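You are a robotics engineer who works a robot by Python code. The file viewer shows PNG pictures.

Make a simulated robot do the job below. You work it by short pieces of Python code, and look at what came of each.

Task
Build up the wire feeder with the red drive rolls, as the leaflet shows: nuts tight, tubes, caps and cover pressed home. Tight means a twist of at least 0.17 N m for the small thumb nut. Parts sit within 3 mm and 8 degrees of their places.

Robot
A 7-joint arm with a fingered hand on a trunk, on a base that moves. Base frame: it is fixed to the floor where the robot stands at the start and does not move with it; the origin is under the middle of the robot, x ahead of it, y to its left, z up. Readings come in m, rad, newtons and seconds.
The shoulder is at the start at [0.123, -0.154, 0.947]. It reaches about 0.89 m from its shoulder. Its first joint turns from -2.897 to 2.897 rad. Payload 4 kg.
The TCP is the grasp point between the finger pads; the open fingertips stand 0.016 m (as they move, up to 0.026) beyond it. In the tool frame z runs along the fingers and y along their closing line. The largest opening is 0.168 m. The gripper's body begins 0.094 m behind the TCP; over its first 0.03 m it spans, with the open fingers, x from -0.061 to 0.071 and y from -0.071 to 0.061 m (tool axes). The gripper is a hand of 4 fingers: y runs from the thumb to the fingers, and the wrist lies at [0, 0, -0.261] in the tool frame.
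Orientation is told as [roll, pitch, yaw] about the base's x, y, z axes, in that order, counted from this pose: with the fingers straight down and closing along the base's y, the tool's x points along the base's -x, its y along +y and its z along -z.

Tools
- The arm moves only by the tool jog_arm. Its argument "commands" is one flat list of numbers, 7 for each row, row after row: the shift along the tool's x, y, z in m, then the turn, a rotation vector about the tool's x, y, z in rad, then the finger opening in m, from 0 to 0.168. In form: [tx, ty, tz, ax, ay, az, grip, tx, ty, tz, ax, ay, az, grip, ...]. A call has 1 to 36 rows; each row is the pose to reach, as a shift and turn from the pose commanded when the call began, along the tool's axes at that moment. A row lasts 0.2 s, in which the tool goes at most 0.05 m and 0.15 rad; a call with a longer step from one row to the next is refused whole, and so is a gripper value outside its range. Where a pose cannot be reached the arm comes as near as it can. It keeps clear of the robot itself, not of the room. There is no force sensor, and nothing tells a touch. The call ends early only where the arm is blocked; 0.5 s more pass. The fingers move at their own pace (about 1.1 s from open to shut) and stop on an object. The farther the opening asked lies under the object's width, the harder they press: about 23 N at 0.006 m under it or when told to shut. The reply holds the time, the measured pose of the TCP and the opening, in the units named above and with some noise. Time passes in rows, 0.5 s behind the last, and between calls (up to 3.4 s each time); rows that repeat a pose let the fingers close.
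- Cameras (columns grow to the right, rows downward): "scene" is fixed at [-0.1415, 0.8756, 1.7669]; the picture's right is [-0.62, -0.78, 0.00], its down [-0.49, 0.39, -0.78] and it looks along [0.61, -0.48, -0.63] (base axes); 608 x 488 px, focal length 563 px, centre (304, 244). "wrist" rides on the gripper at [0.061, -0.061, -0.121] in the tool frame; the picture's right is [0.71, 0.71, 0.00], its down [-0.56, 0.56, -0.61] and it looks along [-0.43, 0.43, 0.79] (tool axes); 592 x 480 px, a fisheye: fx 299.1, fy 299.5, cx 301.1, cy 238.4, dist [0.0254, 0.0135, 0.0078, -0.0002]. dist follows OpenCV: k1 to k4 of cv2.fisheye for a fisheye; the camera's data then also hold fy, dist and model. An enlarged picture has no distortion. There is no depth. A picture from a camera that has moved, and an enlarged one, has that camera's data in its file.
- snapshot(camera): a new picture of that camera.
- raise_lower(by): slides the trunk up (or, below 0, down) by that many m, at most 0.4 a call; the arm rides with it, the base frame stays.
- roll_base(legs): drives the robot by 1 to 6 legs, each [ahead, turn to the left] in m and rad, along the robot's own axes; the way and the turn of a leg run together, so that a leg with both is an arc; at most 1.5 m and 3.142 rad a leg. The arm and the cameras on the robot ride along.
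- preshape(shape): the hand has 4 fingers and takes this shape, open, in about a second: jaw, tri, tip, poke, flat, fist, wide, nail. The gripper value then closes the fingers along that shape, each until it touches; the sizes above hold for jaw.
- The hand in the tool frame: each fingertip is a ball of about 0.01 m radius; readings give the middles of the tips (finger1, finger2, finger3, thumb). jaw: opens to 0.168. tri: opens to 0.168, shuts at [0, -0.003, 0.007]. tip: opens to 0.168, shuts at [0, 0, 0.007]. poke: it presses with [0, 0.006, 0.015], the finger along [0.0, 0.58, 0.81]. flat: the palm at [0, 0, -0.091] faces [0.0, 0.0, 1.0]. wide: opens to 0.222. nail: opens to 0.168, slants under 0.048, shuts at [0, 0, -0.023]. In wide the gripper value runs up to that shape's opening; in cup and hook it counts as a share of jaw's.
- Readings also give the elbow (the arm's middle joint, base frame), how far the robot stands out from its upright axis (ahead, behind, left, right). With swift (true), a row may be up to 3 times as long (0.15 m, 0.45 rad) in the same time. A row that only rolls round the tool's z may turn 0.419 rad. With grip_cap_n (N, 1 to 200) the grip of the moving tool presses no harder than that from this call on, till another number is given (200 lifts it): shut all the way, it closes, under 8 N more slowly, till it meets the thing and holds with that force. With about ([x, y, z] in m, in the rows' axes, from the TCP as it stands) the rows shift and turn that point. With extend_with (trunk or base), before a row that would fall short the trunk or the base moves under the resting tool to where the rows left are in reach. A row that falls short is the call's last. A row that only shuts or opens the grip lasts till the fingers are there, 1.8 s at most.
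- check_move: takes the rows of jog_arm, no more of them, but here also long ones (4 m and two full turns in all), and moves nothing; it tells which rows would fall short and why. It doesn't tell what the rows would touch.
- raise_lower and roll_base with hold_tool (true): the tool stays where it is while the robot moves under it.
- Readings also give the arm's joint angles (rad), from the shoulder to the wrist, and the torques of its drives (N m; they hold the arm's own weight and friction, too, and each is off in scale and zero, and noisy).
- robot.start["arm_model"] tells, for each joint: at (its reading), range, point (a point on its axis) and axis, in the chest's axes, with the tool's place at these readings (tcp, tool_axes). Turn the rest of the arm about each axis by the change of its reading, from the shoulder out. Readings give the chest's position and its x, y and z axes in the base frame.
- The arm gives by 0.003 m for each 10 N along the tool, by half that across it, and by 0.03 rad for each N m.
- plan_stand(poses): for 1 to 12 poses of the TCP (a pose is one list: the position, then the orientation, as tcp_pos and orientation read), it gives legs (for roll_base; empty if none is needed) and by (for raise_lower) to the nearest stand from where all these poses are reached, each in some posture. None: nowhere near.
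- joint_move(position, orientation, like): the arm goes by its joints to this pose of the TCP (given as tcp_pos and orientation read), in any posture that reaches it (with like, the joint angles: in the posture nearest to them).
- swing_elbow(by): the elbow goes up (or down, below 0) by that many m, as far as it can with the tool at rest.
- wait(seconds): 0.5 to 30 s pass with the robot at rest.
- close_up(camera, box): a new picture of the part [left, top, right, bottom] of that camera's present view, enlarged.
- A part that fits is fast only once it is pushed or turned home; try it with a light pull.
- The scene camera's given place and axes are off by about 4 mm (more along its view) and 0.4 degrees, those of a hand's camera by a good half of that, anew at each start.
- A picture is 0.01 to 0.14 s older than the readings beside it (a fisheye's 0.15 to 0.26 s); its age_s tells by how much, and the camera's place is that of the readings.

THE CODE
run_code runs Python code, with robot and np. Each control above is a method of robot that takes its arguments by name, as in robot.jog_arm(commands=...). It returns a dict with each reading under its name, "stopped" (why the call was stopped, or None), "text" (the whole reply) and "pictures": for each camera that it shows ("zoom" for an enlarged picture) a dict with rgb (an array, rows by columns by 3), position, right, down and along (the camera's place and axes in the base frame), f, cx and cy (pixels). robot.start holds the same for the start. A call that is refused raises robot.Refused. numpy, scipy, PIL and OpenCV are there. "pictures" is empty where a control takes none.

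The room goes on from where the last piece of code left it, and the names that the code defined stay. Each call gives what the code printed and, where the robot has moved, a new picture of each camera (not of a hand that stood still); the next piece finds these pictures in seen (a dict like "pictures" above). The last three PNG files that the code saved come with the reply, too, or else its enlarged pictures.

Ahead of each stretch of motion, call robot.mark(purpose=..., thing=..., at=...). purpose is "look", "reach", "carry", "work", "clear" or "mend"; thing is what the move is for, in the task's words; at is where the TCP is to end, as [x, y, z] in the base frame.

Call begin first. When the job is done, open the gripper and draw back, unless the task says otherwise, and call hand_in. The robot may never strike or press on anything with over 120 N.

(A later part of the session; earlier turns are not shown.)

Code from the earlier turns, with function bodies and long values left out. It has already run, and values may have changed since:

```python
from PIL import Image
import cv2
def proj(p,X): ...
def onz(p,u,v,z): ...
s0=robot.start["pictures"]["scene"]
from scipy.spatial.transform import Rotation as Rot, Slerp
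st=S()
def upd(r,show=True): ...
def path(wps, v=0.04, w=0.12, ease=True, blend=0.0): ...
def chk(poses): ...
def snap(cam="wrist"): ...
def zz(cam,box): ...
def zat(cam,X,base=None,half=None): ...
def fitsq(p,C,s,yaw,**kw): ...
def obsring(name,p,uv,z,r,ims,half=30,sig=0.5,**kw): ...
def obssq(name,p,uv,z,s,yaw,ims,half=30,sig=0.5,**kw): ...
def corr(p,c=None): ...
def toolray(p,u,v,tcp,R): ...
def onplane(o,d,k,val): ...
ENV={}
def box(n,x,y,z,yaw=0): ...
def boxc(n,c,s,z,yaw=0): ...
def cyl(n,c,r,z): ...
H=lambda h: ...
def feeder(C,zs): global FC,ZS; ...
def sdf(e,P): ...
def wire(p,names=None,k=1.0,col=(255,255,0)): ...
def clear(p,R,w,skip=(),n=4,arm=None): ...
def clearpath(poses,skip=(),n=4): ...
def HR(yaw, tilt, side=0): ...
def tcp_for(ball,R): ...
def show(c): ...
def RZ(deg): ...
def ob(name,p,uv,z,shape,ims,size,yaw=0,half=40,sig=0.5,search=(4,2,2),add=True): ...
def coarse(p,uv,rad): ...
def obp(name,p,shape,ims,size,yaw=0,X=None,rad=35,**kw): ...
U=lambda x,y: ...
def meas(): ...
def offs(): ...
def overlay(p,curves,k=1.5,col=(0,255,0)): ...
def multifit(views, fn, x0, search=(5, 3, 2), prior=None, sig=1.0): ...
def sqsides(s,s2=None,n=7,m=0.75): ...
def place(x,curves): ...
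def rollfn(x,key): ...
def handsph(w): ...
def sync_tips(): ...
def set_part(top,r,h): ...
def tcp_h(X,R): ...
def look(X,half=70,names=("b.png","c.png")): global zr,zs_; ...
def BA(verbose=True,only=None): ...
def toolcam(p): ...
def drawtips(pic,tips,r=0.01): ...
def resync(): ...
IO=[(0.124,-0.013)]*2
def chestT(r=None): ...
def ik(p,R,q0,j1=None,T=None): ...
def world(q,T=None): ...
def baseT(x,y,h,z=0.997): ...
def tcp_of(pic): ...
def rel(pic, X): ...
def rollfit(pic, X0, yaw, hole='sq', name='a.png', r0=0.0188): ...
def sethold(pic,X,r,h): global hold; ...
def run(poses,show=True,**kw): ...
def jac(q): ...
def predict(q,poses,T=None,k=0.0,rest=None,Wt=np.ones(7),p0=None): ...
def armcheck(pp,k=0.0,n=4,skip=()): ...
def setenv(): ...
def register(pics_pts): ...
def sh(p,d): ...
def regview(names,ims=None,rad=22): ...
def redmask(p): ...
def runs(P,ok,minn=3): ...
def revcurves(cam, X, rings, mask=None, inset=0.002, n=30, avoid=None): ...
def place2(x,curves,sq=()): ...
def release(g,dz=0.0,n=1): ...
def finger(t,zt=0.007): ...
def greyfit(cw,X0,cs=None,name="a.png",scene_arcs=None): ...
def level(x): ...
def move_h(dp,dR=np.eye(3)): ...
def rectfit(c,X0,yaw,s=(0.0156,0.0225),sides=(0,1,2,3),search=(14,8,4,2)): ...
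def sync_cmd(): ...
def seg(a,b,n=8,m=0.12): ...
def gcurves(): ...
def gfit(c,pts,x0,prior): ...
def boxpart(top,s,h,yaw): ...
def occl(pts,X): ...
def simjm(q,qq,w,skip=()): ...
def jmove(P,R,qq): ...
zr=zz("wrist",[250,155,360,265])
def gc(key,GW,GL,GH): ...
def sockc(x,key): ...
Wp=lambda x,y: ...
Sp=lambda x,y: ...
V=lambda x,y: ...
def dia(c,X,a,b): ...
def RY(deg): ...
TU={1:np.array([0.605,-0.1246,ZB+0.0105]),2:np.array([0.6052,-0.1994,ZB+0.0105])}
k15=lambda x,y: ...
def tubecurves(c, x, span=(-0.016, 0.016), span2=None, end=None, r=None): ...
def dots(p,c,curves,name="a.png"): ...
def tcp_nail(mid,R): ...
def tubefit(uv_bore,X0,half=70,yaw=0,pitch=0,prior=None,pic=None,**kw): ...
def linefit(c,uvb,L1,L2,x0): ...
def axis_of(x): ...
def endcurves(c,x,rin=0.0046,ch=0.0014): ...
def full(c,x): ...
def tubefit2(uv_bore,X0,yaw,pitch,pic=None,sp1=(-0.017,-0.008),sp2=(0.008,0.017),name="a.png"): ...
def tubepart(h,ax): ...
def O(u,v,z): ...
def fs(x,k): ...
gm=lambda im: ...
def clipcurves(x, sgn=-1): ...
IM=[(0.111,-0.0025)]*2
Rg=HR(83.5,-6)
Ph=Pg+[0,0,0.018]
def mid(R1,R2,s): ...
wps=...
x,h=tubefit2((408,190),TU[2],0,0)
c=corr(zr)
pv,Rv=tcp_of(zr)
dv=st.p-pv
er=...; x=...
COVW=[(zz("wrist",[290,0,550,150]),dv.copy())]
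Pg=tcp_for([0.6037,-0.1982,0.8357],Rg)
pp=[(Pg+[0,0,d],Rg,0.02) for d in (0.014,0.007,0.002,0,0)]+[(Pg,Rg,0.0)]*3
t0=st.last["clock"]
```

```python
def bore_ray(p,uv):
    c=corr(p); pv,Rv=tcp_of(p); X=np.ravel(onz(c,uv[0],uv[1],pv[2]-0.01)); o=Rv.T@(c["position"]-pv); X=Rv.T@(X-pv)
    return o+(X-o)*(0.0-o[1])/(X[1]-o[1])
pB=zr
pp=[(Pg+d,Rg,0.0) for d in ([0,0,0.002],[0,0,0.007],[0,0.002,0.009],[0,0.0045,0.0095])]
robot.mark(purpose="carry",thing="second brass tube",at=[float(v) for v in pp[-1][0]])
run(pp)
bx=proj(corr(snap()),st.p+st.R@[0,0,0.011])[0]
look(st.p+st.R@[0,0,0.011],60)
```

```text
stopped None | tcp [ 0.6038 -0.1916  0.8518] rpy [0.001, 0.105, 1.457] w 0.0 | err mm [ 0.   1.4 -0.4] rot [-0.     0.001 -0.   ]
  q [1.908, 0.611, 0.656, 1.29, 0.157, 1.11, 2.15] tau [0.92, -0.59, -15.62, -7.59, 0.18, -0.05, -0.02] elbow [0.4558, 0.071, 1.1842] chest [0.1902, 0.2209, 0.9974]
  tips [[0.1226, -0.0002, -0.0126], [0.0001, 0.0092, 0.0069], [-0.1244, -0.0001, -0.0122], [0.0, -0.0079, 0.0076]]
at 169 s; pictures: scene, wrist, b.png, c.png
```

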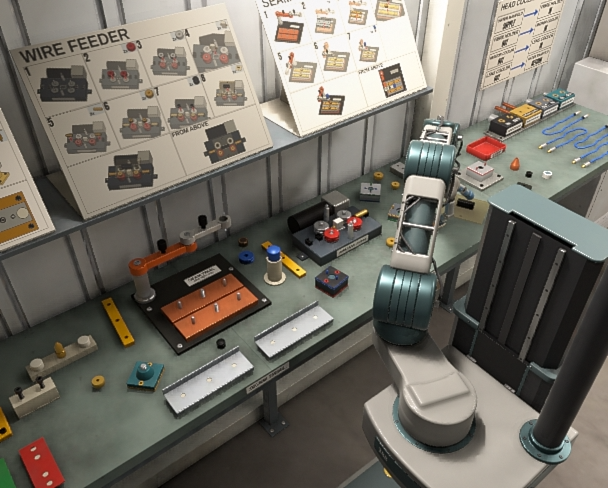

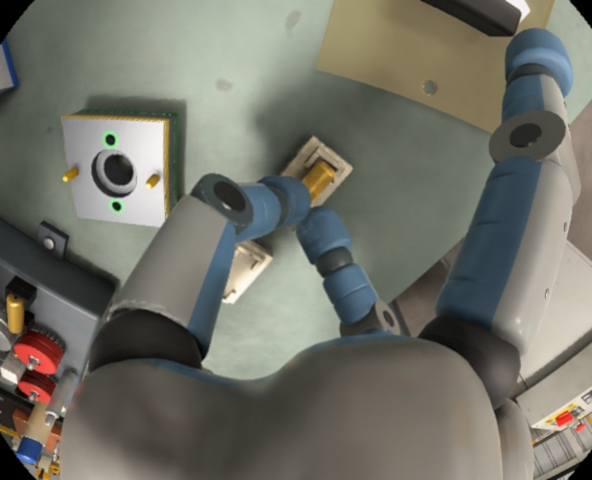

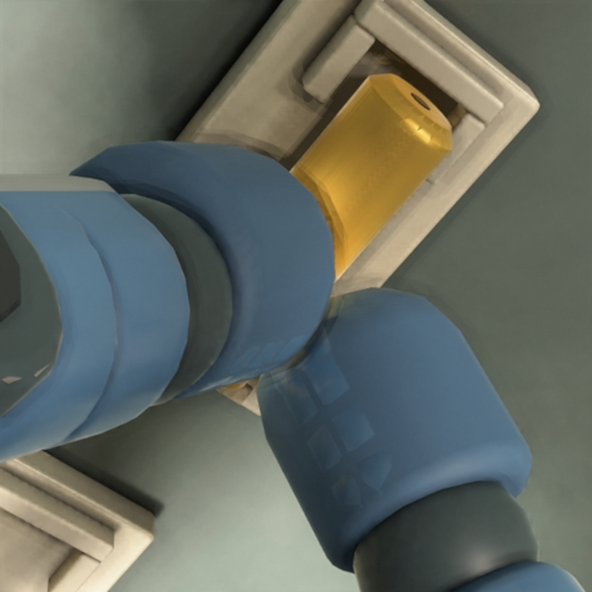

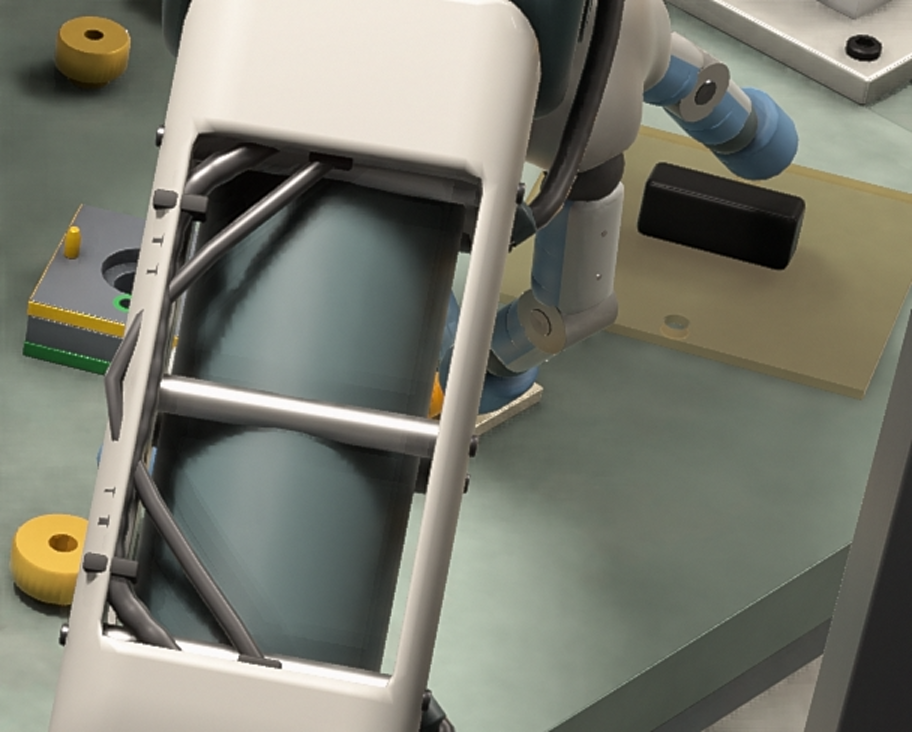

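```python
Rg=HR(84,-4.5); Pg=tcp_for([0.6037,-0.1980,0.8342],Rg)
st.idle=IM; print(show(clear(Pg+[0,0,-0.002],Rg,0.009,("tube2",),5))); st.idle=IO
pp=[(st.p,st.R,0.019),(Pg+[0,0.001,0.008],Rg,0.019),(Pg+[0,0,0.002],Rg,0.018),(Pg,Rg,0.018),(Pg,Rg,0.018)]+[(Pg,Rg,0.0)]*3+[(Pg+[0,0,-0.003],Rg,0.0),(Pg+[0,0,-0.0055],Rg,0.0)]
robot.mark(purpose="mend",thing="second brass tube",at=[float(v) for v in Pg])
t0=st.last["clock"]; run(pp); print(len(pp),st.last["clock"]-t0,Pg)
look(Pg+st.R@[0,0,0.011],60)
```

```text
tray2/thumb -2.1 bench/f2 2.2 tray1/idle3 4.4 coverh/idle1 8.2 cover/idle1 16.6
stopped None | tcp [ 0.6054 -0.1957  0.8397] rpy [-0.007, 0.086, 1.469] w 0.0203 | err mm [1.6 1.8 4. ] rot [-0.008 -0.006  0.003]
  q [1.925, 0.609, 0.696, 1.265, 0.11, 1.11, 2.168] tau [0.78, 0.34, -11.45, -4.01, 0.19, 0.37, 0.01] elbow [0.4551, 0.0592, 1.1761] chest [0.19, 0.2212, 0.9975]
  tips [[0.1112, -0.0004, -0.0034], [-0.0002, 0.0157, 0.005], [-0.1109, -0.0001, -0.0018], [0.0003, -0.0155, 0.0053]]
10 8.099999999999994 [ 0.6038 -0.1975  0.8412]
at 177 s; pictures: scene, wrist, b.png, c.png
```

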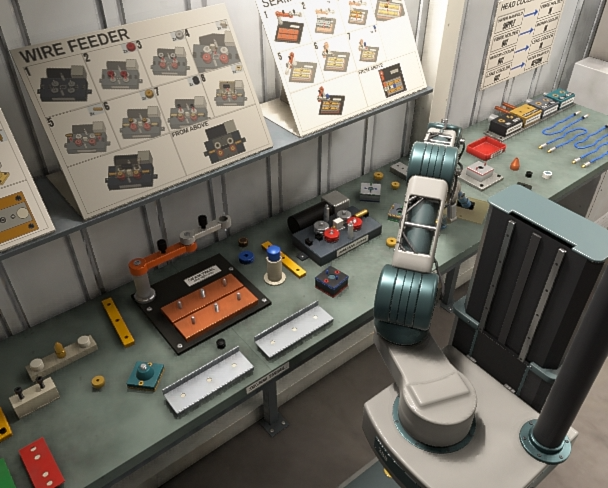

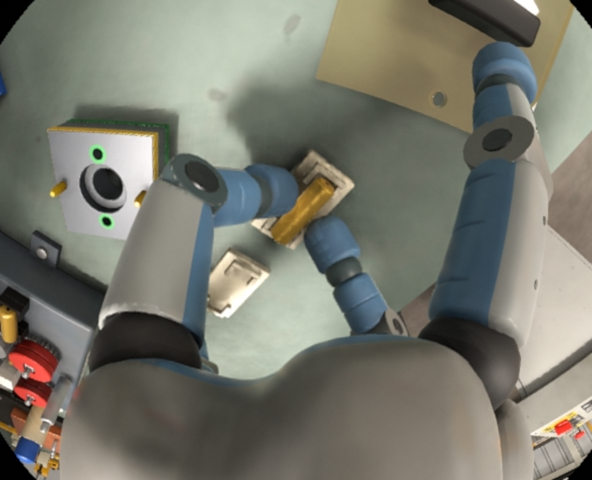

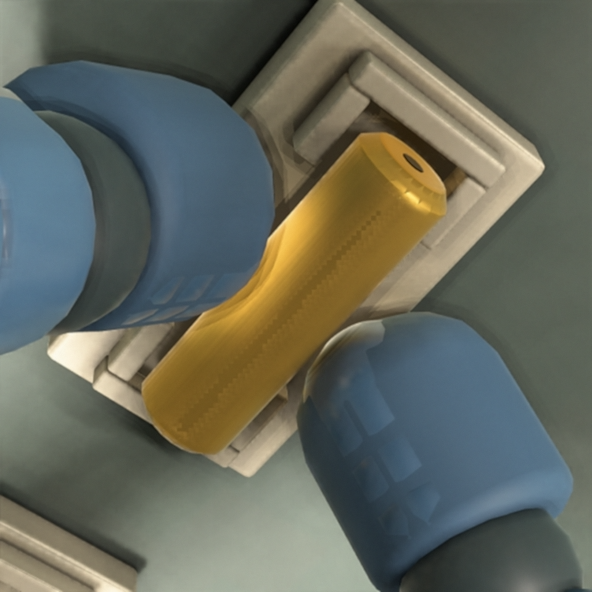

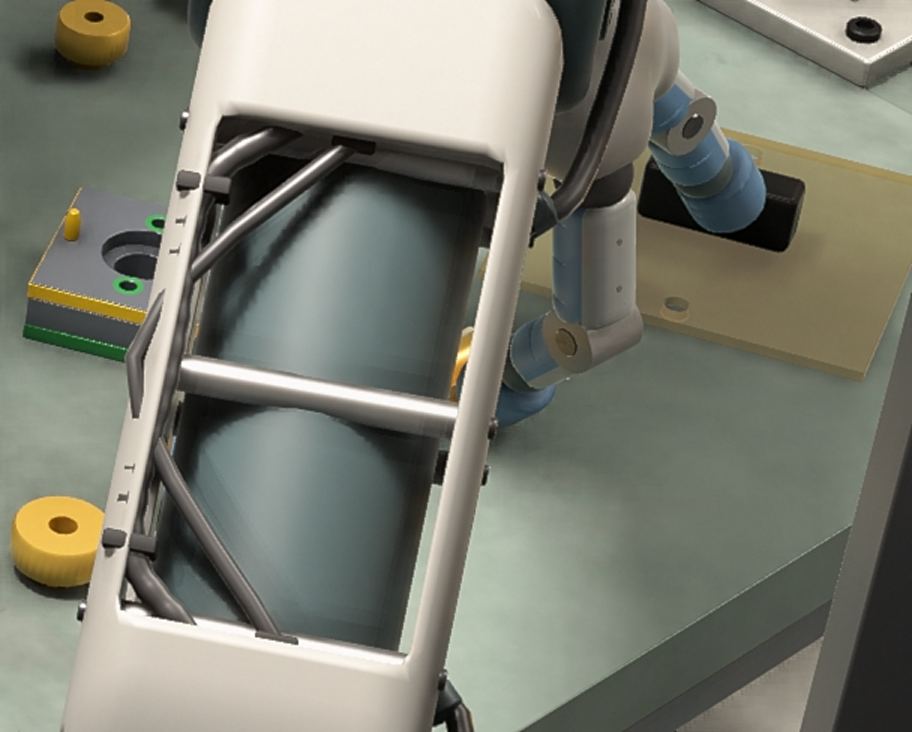

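```python
p1=zz("wrist",[200,243,280,323]); Image.fromarray(cv2.resize(p1["rgb"],None,fx=1.6,fy=1.6,interpolation=cv2.INTER_CUBIC)).save("a.png")
p2=zz("wrist",[288,143,360,215]); Image.fromarray(cv2.resize(p2["rgb"],None,fx=1.6,fy=1.6,interpolation=cv2.INTER_CUBIC)).save("b.png")
p3=zz("wrist",[245,190,317,262]); Image.fromarray(cv2.resize(p3["rgb"],None,fx=1.6,fy=1.6,interpolation=cv2.INTER_CUBIC)).save("c.png")
print(tcp_of(p2)[0],corr(p2)["position"])
```

```text
[ 0.604  -0.197   0.8381] [ 0.6585 -0.2512  0.9627]
at 177 s; pictures: a.png, b.png, c.png
```

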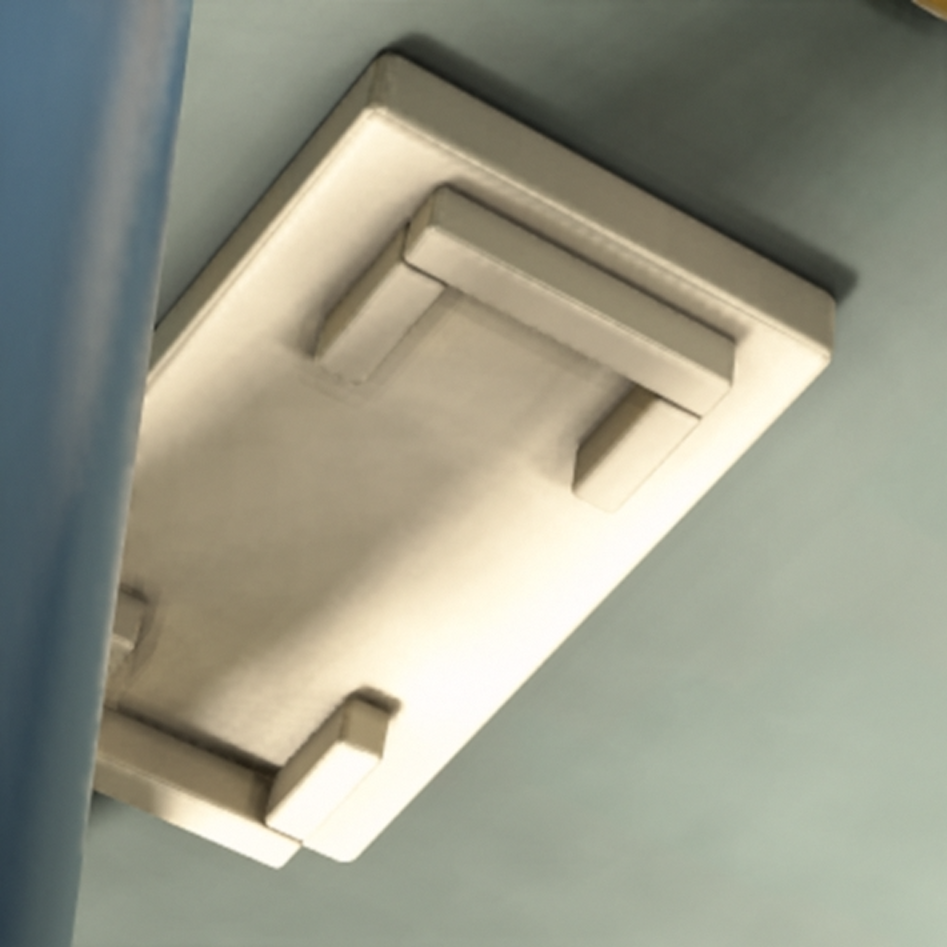

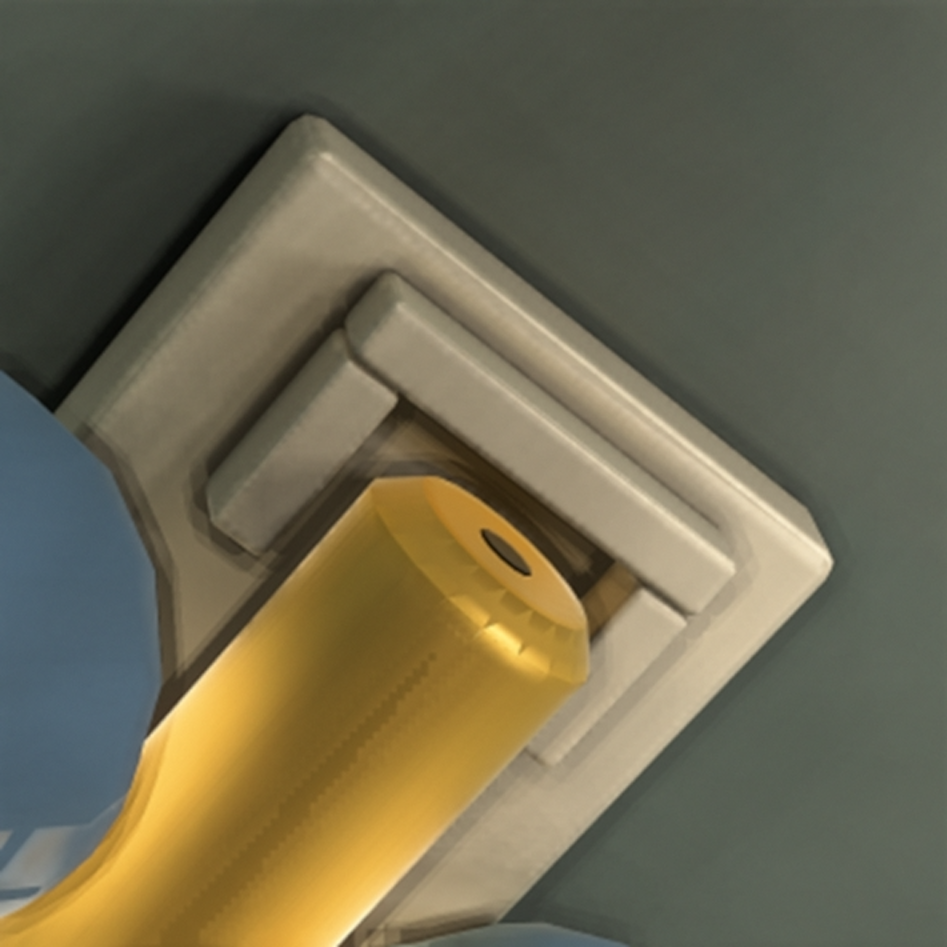

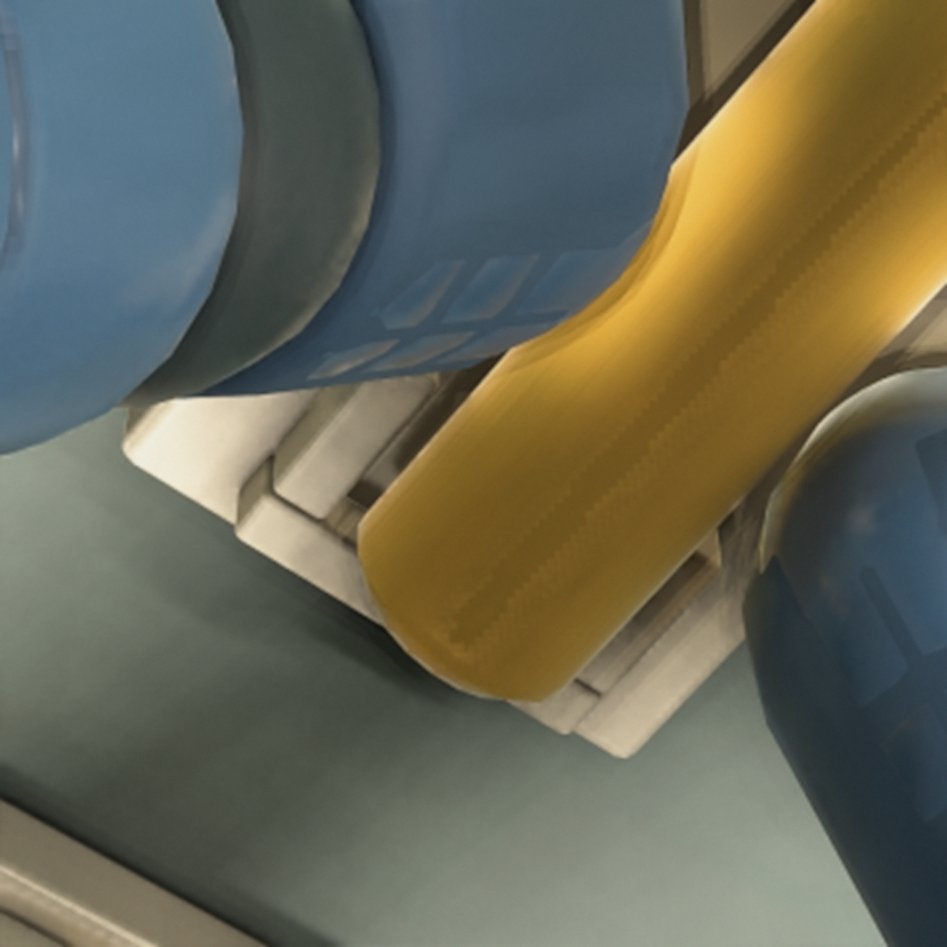

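```python
def vh(p,k,b,t,zb):
    c=corr(p); f=lambda uv,z: np.ravel(onz(c,(uv[0]+0.5)/k-0.5,(uv[1]+0.5)/k-0.5,z))
    B=f(b,zb); zs=np.linspace(zb,zb+0.012,241); e=[np.linalg.norm(f(t,z)[:2]-B[:2]) for z in zs]; return np.round(B,4),round(zs[np.argmin(e)]-zb,4),round(min(e),4)
zb=0.8175
print("tray",vh(p1,1.6,(392,53),(373,110),zb),vh(p1,1.6,(834,298),(831,355),zb))
print("wall",vh(p1,1.6,(444,184),(431,226),zb+0.0045),vh(p1,1.6,(735,340),(731,385),zb+0.0045))
print("block",vh(p1,1.6,(578,447),(573,487),zb+0.0045),vh(p1,1.6,(390,712),(379,758),zb+0.0045))
f=lambda p,uv,z: np.ravel(onz(corr(p),(uv[0]+0.5)/1.6-0.5,(uv[1]+0.5)/1.6-0.5,z))
zt=0.8229
print("tray2 top",f(p2,(318,153),zt),f(p2,(833,566),zt),f(p3,(124,450),zt),f(p3,(625,759),zt))
zw=zt+0.0035
print("blocks",f(p2,(397,400),zw),f(p2,(640,586),zw),f(p2,(686,620),zw),f(p2,(258,557),zw),f(p2,(548,767),zw),f(p3,(322,520),zw),f(p3,(577,680),zw))
print("bore",f(p2,(506,552),zt+0.006))
```

```text
tray (array([ 0.6184, -0.1491,  0.8175]), np.float64(0.0052), np.float64(0.0003)) (array([ 0.5891, -0.1493,  0.8175]), np.float64(0.005), np.float64(0.0))
wall (array([ 0.6128, -0.1465,  0.822 ]), np.float64(0.0037), np.float64(0.0002)) (array([ 0.5939, -0.1467,  0.822 ]), np.float64(0.0038), np.float64(0.0))
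block (array([ 0.5964, -0.1348,  0.822 ]), np.float64(0.0033), np.float64(0.0)) (array([ 0.5935, -0.11  ,  0.822 ]), np.float64(0.0037), np.float64(0.0001))
tray2 top [ 0.6192 -0.2247  0.8229] [ 0.5899 -0.2249  0.8229] [ 0.6189 -0.1733  0.8229] [ 0.5895 -0.1733  0.8229]
blocks [ 0.611  -0.2196  0.8264] [ 0.5975 -0.2198  0.8264] [ 0.5948 -0.2199  0.8264] [ 0.6111 -0.2109  0.8264] [ 0.5947 -0.2111  0.8264] [ 0.6107 -0.1776  0.8264] [ 0.5959 -0.1775  0.8264]
bore [ 0.604  -0.2181  0.8289]
at 177 s; pictures: none, as the robot has not moved
```

```python
Pa=Pg+[0,0,0.0014]
pp=[(Pg+[0,0,-0.001],Rg,0.0)]+[(Pa,Rg,0.0)]*5
robot.mark(purpose="mend",thing="second brass tube",at=[float(v) for v in Pg])
t0=st.last["clock"]; run(pp); print(len(pp),st.last["clock"]-t0,Pa)
look(Pg+st.R@[0,0,0.011],60)
```

```text
stopped None | tcp [ 0.6034 -0.1973  0.8422] rpy [0.001, 0.081, 1.47] w 0.0114 | err mm [-0.4  0.2 -0.4] rot [-0.002  0.001  0.004]
  q [1.929, 0.602, 0.696, 1.255, 0.12, 1.126, 2.161] tau [-0.01, -0.55, -15.8, -7.33, -0.05, -0.25, 0.05] elbow [0.4556, 0.057, 1.1771] chest [0.1902, 0.221, 0.9974]
  tips [[0.1229, -0.0002, -0.0114], [0.0005, 0.0144, 0.0063], [-0.1231, 0.0004, -0.0113], [-0.0003, -0.0173, 0.0061]]
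6 1.6999999999999886 [ 0.6038 -0.1975  0.8426]
at 179 s; pictures: scene, wrist, b.png, c.png
```

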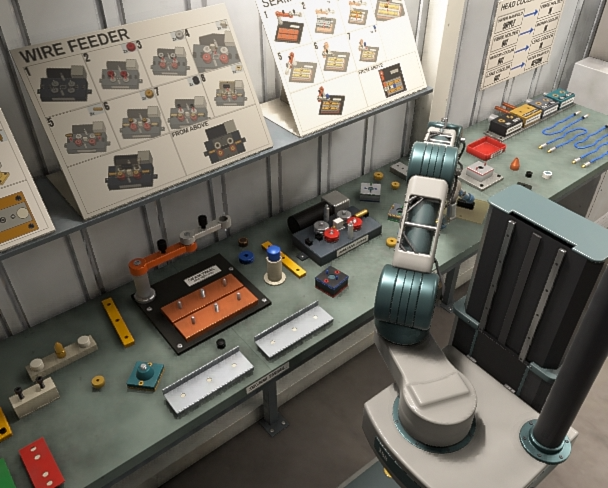

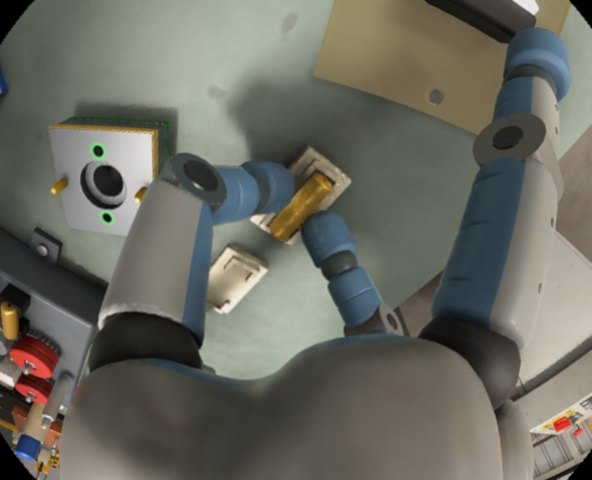

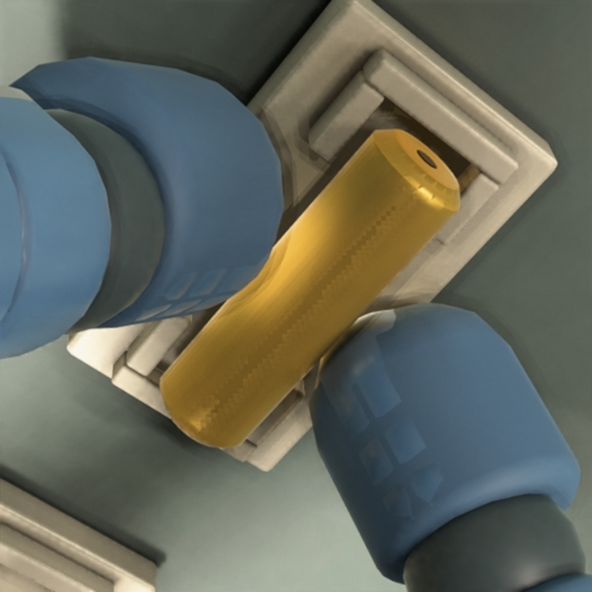

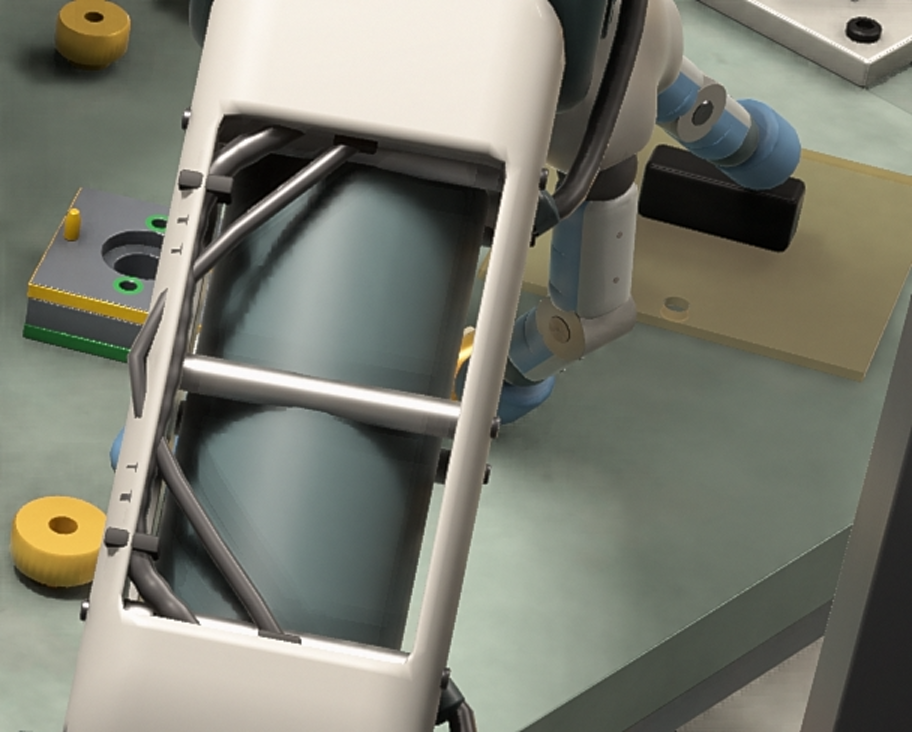

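```python
Rg=HR(84,-1.5); Pa=tcp_for([0.6038,-0.1980,0.8359],Rg)
st.idle=[(0.103,0.002)]*2; print(show(clear(Pa+[0,0,-0.003],Rg,0.009,("tube2",),5)))
pp=[(Pa,Rg,0.0)]*5+[(Pa+[0,0,-0.004],Rg,0.0),(Pa+[0,0,-0.0075],Rg,0.0)]
robot.mark(purpose="mend",thing="second brass tube",at=[float(v) for v in Pa])
t0=st.last["clock"]; run(pp,grip_cap_n=8); print(len(pp),st.last["clock"]-t0,Pa)
look(Pg+st.R@[0,0,0.011],60)
```

```text
tray2/thumb -1.4 tray1/idle3 1.4 bench/f2 2.9 cover/idle1 6.8 coverh/idle1 10.0
stopped None | tcp [ 0.6028 -0.198   0.8421] rpy [-0.002, 0.03, 1.473] w 0.012 | err mm [-1.  -0.2  6.7] rot [-0.004 -0.002  0.007]
  q [1.963, 0.592, 0.731, 1.199, 0.044, 1.19, 2.206] tau [0.23, -1.07, -9.67, -4.89, -0.23, -1.41, 0.09] elbow [0.453, 0.0452, 1.1704] chest [0.1888, 0.2224, 0.9978]
  tips [[0.0995, -0.0002, 0.0053], [0.0002, 0.0125, 0.0066], [-0.1023, 0.0004, 0.0013], [-0.0007, -0.0131, 0.005]]
7 1.6000000000000227 [ 0.6038 -0.1978  0.8429]
at 180 s; pictures: scene, wrist, b.png, c.png
```

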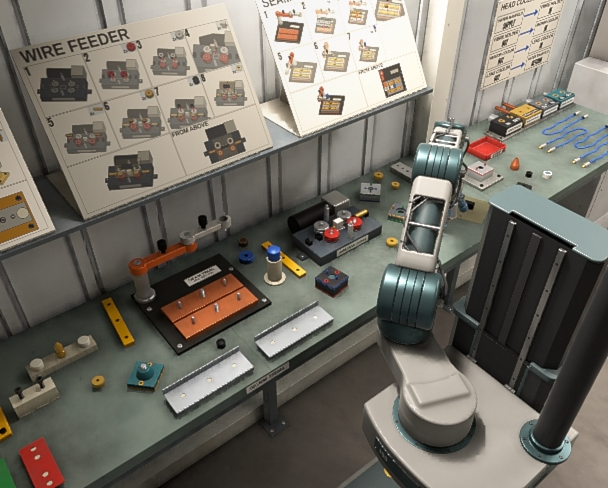

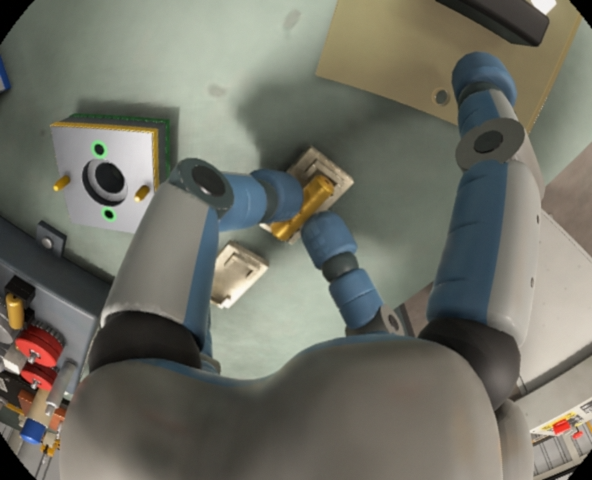

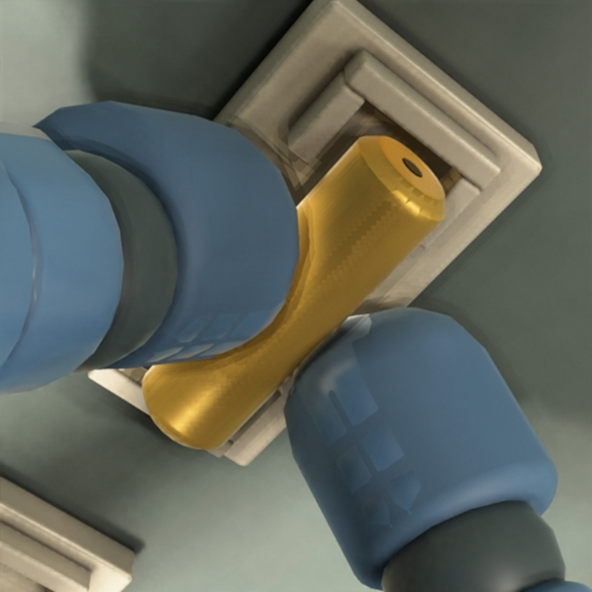

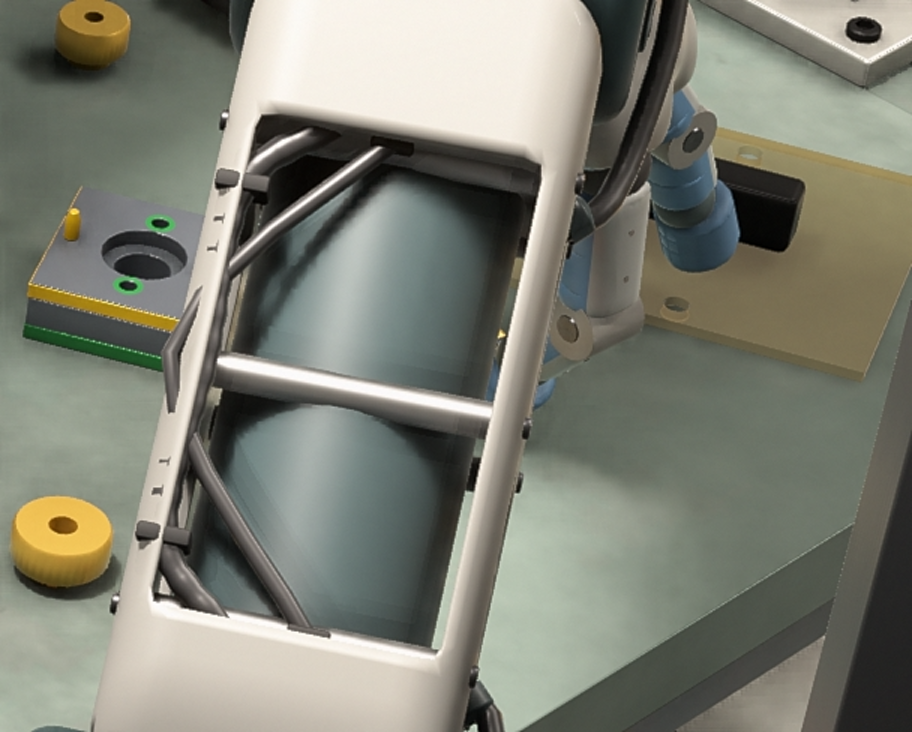

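```python
p,dvc=COVW[0]; c=sh(corr(p),dvc)
ps=zat("scene",np.array([0.604,-0.328,0.83]),corr(s0)); 
Image.fromarray(cv2.resize(p["rgb"][110:440,180:440],None,fx=3,fy=3,interpolation=cv2.INTER_CUBIC)).save("a.png")
for nm,uv,z in (("hb1",(205,232),0.8223),("hb2",(335,286),0.8223),("hole",(203,407),0.8223),("corner",(31,391),0.8223)):
    print(nm,onz(c,*uv,z))
for z in (0.840,0.8423,0.845): print(z,[np.round(np.ravel(onz(c,*uv,z)),4).tolist() for uv in ((236,218),(385,277),(424,204),(270,134))])
```

```text
hb1 [ 0.626  -0.3165  0.8223]
hb2 [ 0.5829 -0.3359  0.8223]
hole [ 0.5887 -0.2878  0.8223]
corner [ 0.6403 -0.2529  0.8223]
0.84 [[0.6255, -0.3163, 0.84], [0.5816, -0.3372, 0.84], [0.5884, -0.3507, 0.84], [0.6316, -0.3304, 0.84]]
0.8423 [[0.6261, -0.3153, 0.8423], [0.5829, -0.3358, 0.8423], [0.5895, -0.3492, 0.8423], [0.6321, -0.3291, 0.8423]]
0.845 [[0.6267, -0.3141, 0.845], [0.5843, -0.3342, 0.845], [0.5909, -0.3473, 0.845], [0.6326, -0.3277, 0.845]]
at 180 s; pictures: a.png
```

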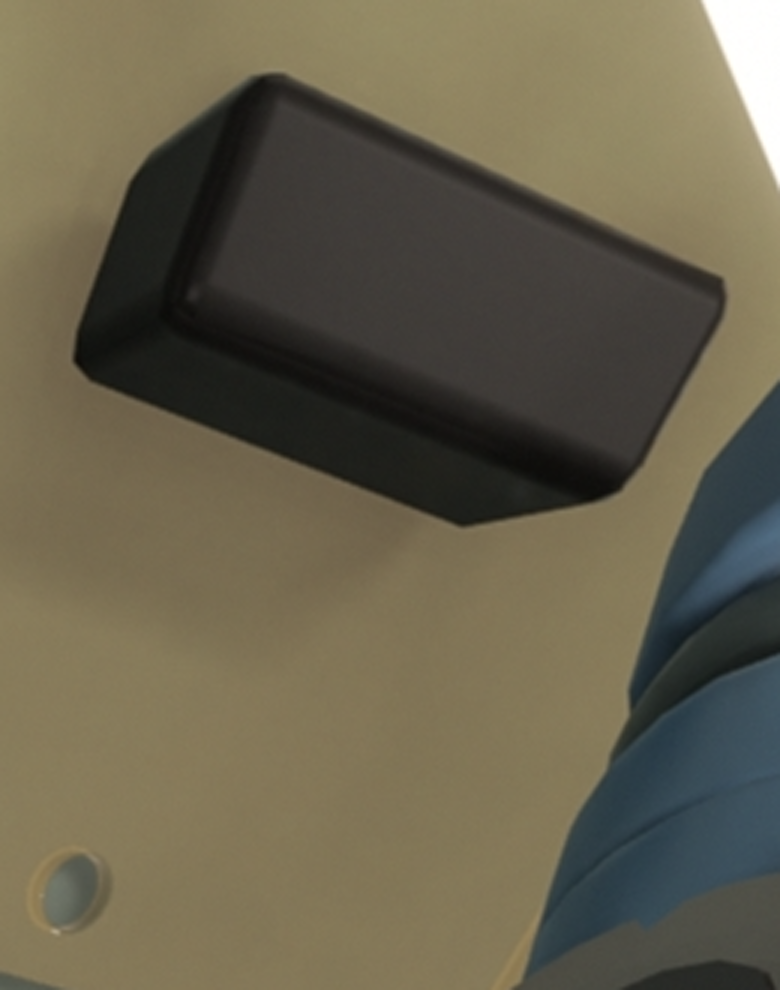

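```python
boxc("coverh",(0.6075,-0.3328),(0.049,0.0155),(0.8223,0.8423),24.6); print(ENV["coverh"])
Rn=HR(83.5,-0.7); Pn=np.array([0.6038,-0.1965,0.8125])
P=np.array([0.6038,-0.1968,0.868]); st.idle=IO
for w in (0.05,0.1,0.168): print(show(clear(P,Rn,w,n=3)))
st.tip=(0.0187,-0.0238); print(show(clear(Pn+[0,0,0.0035],Rn,0.019,("tube2",),6))); st.tip=None
```

```text
('box', array([ 0.6075, -0.3328,  0.8323]), array([0.0245, 0.0077, 0.01  ]), np.float64(0.4293509959906051))
tube2/thumb 27.4 tray2/thumb 31.3 bench/f2 31.4
yg/thumb 18.1 bench/f2 31.4 coverh/idle1 31.5
yg/thumb 21.8 bench/f2 31.4 coverh/idle1 31.5
cover/idle1 -3.3 bench/idle3 -2.1 coverh/idle1 -0.2 tray2/thumb 4.5 yg/thumb 12.2 nutA/idle3 12.6
at 180 s; pictures: none, as the robot has not moved
```

```python
P=np.array([0.6038,-0.1968,0.863])
robot.mark(purpose="mend",thing="second brass tube",at=[float(v) for v in Pn])
run([(Pa,Rg,0.02),(Pa,Rg,0.02),((Pa+P)/2,Rn,0.025),(P,Rn,0.04)],show=False,grip_cap_n=3)
r=robot.preshape(shape="nail"); st.g=0.168; upd(r,False); st.tip=(0.0187,-0.0238)
r=run([(P,Rn,0.019),(Pn+[0,0,0.038],Rn,0.019),(Pn+[0,0,0.025],Rn,0.019)])
look(TU[2],70)
```

```text
stopped None | tcp [ 0.6035 -0.1954  0.8361] rpy [0.006, 0.011, 1.458] w 0.0194 | err mm [-0.3  1.1 -1.4] rot [0.002 0.006 0.001]
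  q [1.96, 0.599, 0.745, 1.19, 0.03, 1.201, 2.229] tau [0.01, -0.4, -16.38, -7.44, 0.03, -0.13, 0.0] elbow [0.4555, 0.0427, 1.1655] chest [0.192, 0.2205, 0.9977]
  tips [[0.1246, 0.0, -0.0129], [0.0002, 0.019, -0.024], [-0.1238, -0.0003, -0.0121], [0.0003, -0.0191, -0.023]]
at 186 s; pictures: scene, wrist, b.png, c.png
```

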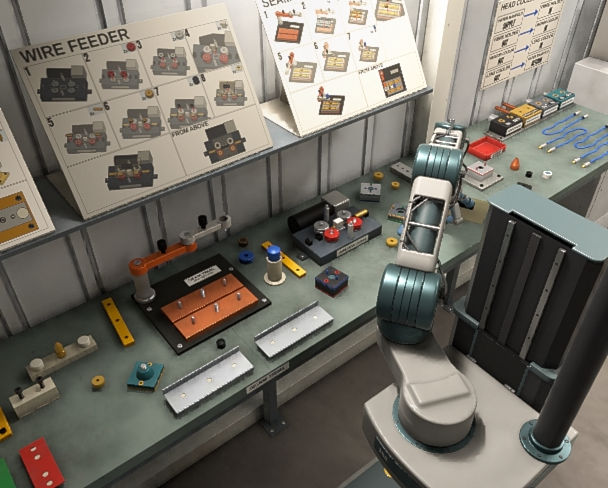

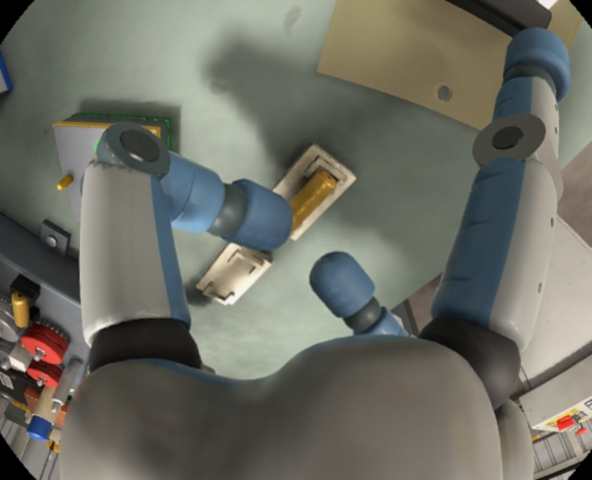

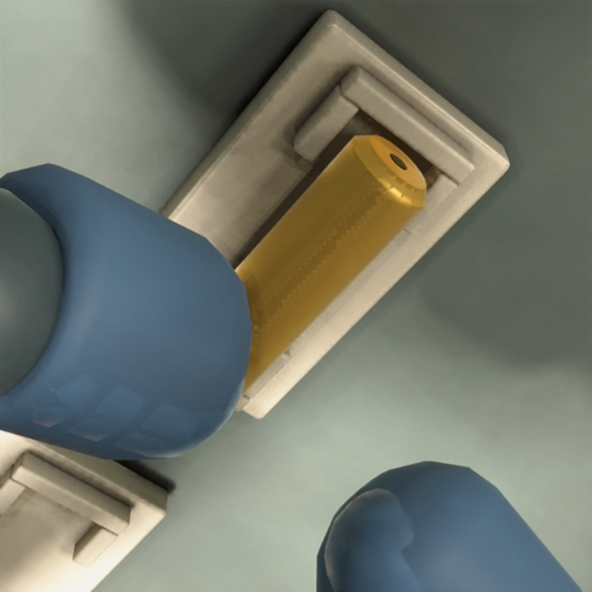

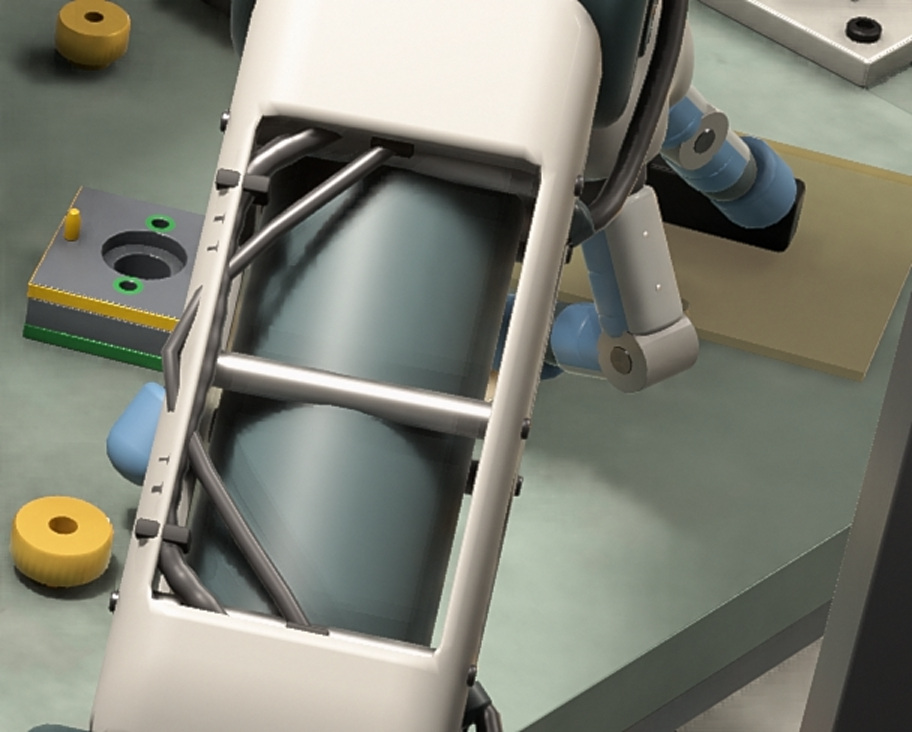

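```python
x,h=tubefit((399,160),TU[2],span=(-0.016,0.002),span2=(-0.016,0.006),prior=[0,0,1500,300,3000]); print(st.p+st.R@h)
assert abs(h[1])<0.0025
Pn=np.array([0.6036,-0.1965,0.8128])
pp=[(Pn+[0,0,d],Rn,0.019) for d in (0.017,0.009,0.003,0,0)]+[(Pn,Rn,0.0)]*3
robot.mark(purpose="mend",thing="second brass tube",at=[float(v) for v in Pn])
t0=st.last["clock"]; run(pp); print(len(pp),st.last["clock"]-t0)
look(TU[2],70)
```

```text
tube [ 0.604  -0.1984  0.8237  0.0049 -0.    ] res 0.12 in tool [ 0.0027 -0.0011  0.0127] dv [ 0.0005 -0.0009  0.0011]
[ 0.6045 -0.1994  0.8248]
stopped None | tcp [ 0.6043 -0.1961  0.8201] rpy [-0.004, 0.047, 1.456] w 0.004 | err mm [0.7 0.4 7.3] rot [-0.035 -0.    -0.001]
  q [1.932, 0.621, 0.757, 1.23, 0.059, 1.117, 2.206] tau [1.87, 0.29, -8.74, -2.6, 0.04, 0.5, -0.06] elbow [0.4602, 0.0489, 1.166] chest [0.1901, 0.2223, 0.9972]
  tips [[0.1306, 0.0007, -0.0202], [0.0002, 0.011, -0.0225], [-0.1238, -0.0003, -0.0121], [-0.0006, -0.0112, -0.0237]]
8 2.3000000000000114
at 188 s; pictures: scene, wrist, a.png, b.png, c.png
```

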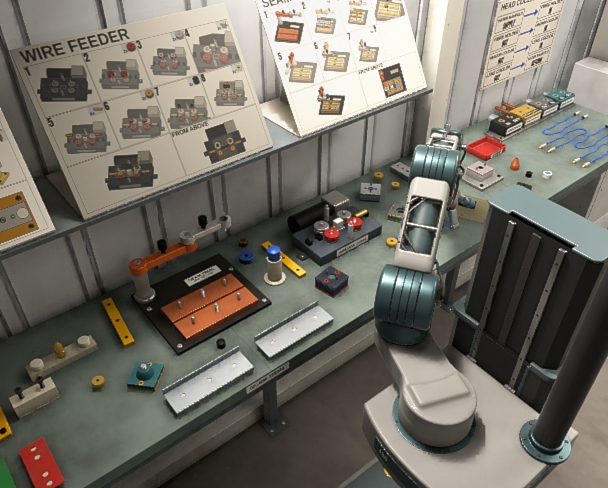

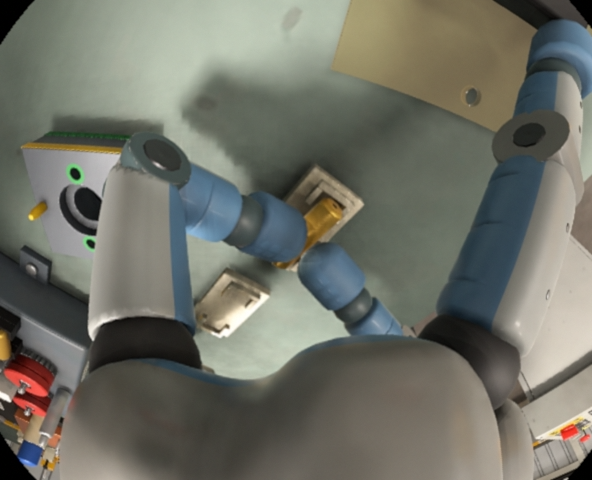

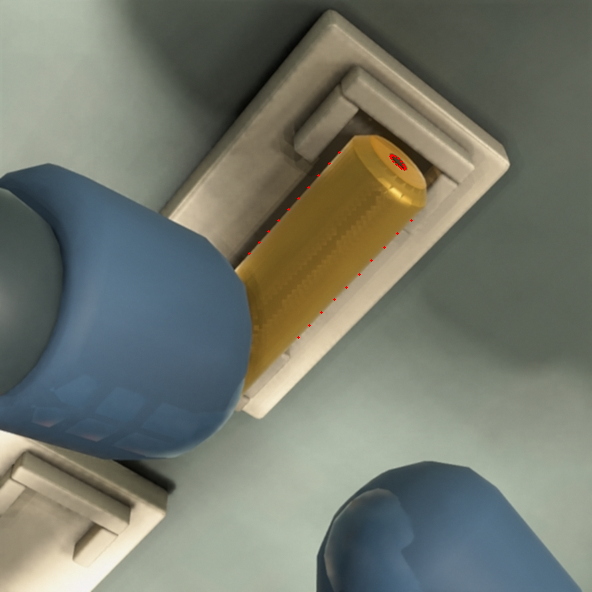

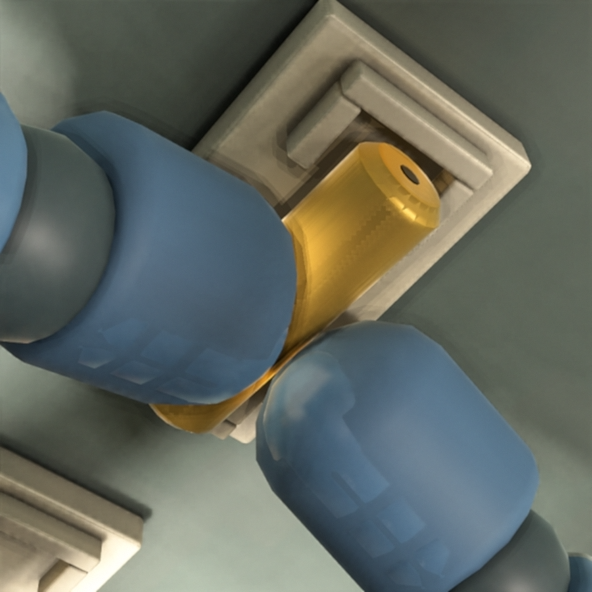

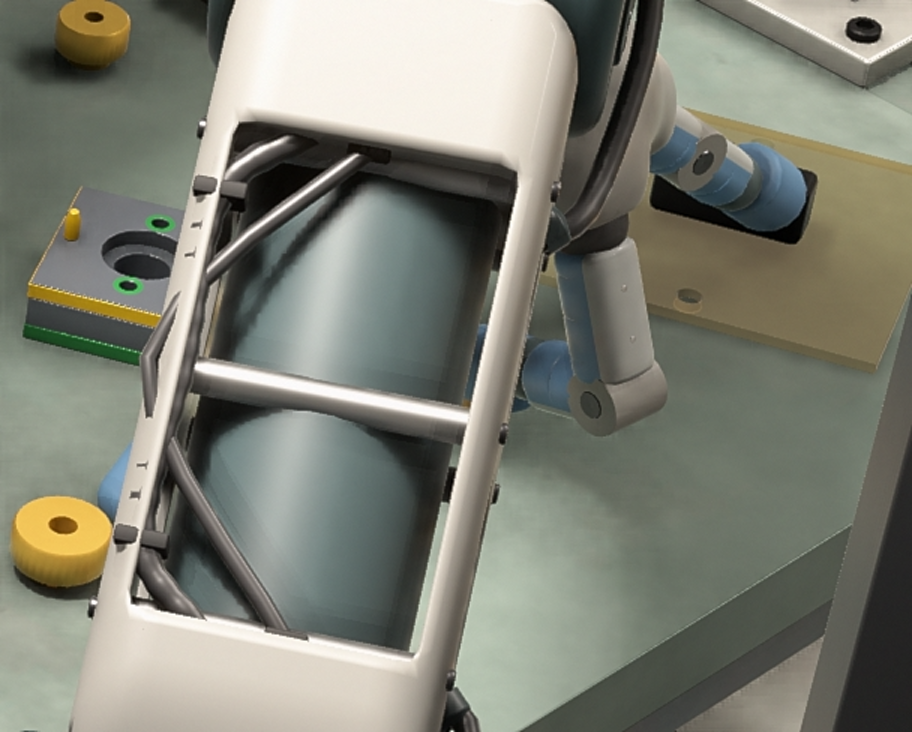

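```python
w=snap(); c=corr(w); pv,Rv=tcp_of(w); print(pv)
p=zz("wrist",[320,0,592,140]); Image.fromarray(p["rgb"]).save("a.png")
print(onz(c,472,97,0.8223),onz(c,332,68,0.8223))
print("tray2 corner",onz(c,318,164,0.8193+0.002))
tips=np.array(st.last["fingertips"]); pm,Rm=meas(); print(tips@Rm.T+pm)
```

```text
[ 0.6055 -0.1973  0.8198]
[ 0.5898 -0.2947  0.8223] [ 0.6419 -0.2606  0.8223]
tray2 corner [ 0.6197 -0.226   0.8213]
[[ 0.5887 -0.3247  0.8464]
 [ 0.5934 -0.194   0.8425]
 [ 0.6188 -0.0727  0.8264]
 [ 0.6155 -0.1957  0.8438]]
at 188 s; pictures: a.png
```

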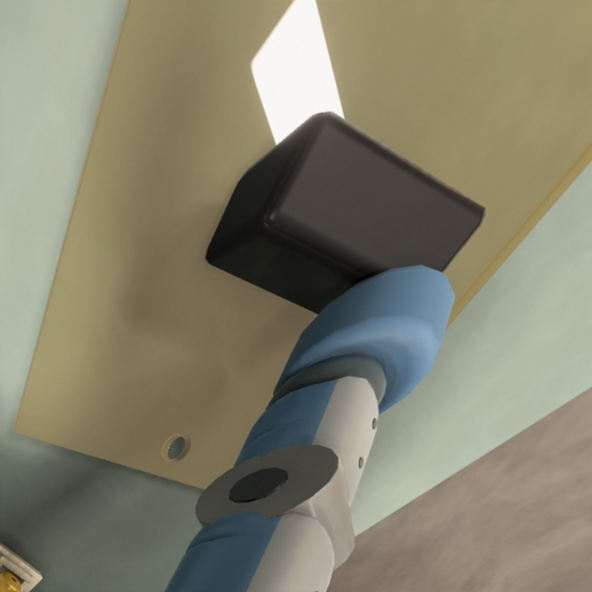

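```python
boxc("coverh",(0.6088,-0.340),(0.049,0.0155),(0.8223,0.8423),24.6); boxc("cover",(0.6088,-0.340),(0.126,0.12),(0.8193,0.8223),24.6)
robot.mark(purpose="mend",thing="second brass tube",at=[float(v) for v in Pn])
pp=[(Pn,Rn,0.019),(Pn+[0,-0.001,0.010],Rn,0.019),(Pn+[0,-0.003,0.020],Rn,0.019),(Pn+[0,-0.002,0.025],Rn,0.019),(Pn+[0,0.001,0.023],Rn,0.019)]
run(pp)
w=snap(); c=corr(w); p=zz("wrist",[320,0,592,140]); Image.fromarray(p["rgb"]).save("a.png")
look(TU[2],70)
```

```text
stopped None | tcp [ 0.6045 -0.195   0.8365] rpy [0.003, 0.014, 1.46] w 0.0186 | err mm [0.9 0.5 0.7] rot [-0.001  0.003  0.003]
  q [1.953, 0.606, 0.747, 1.187, 0.03, 1.199, 2.225] tau [0.48, 0.03, -16.58, -7.08, -0.01, -0.08, 0.03] elbow [0.4551, 0.0487, 1.1682] chest [0.1911, 0.2203, 0.9988]
  tips [[0.1241, 0.0004, -0.0121], [-0.0004, 0.0188, -0.0229], [-0.1238, -0.0003, -0.0121], [-0.0002, -0.0182, -0.0248]]
at 190 s; pictures: scene, wrist, a.png, b.png, c.png
```

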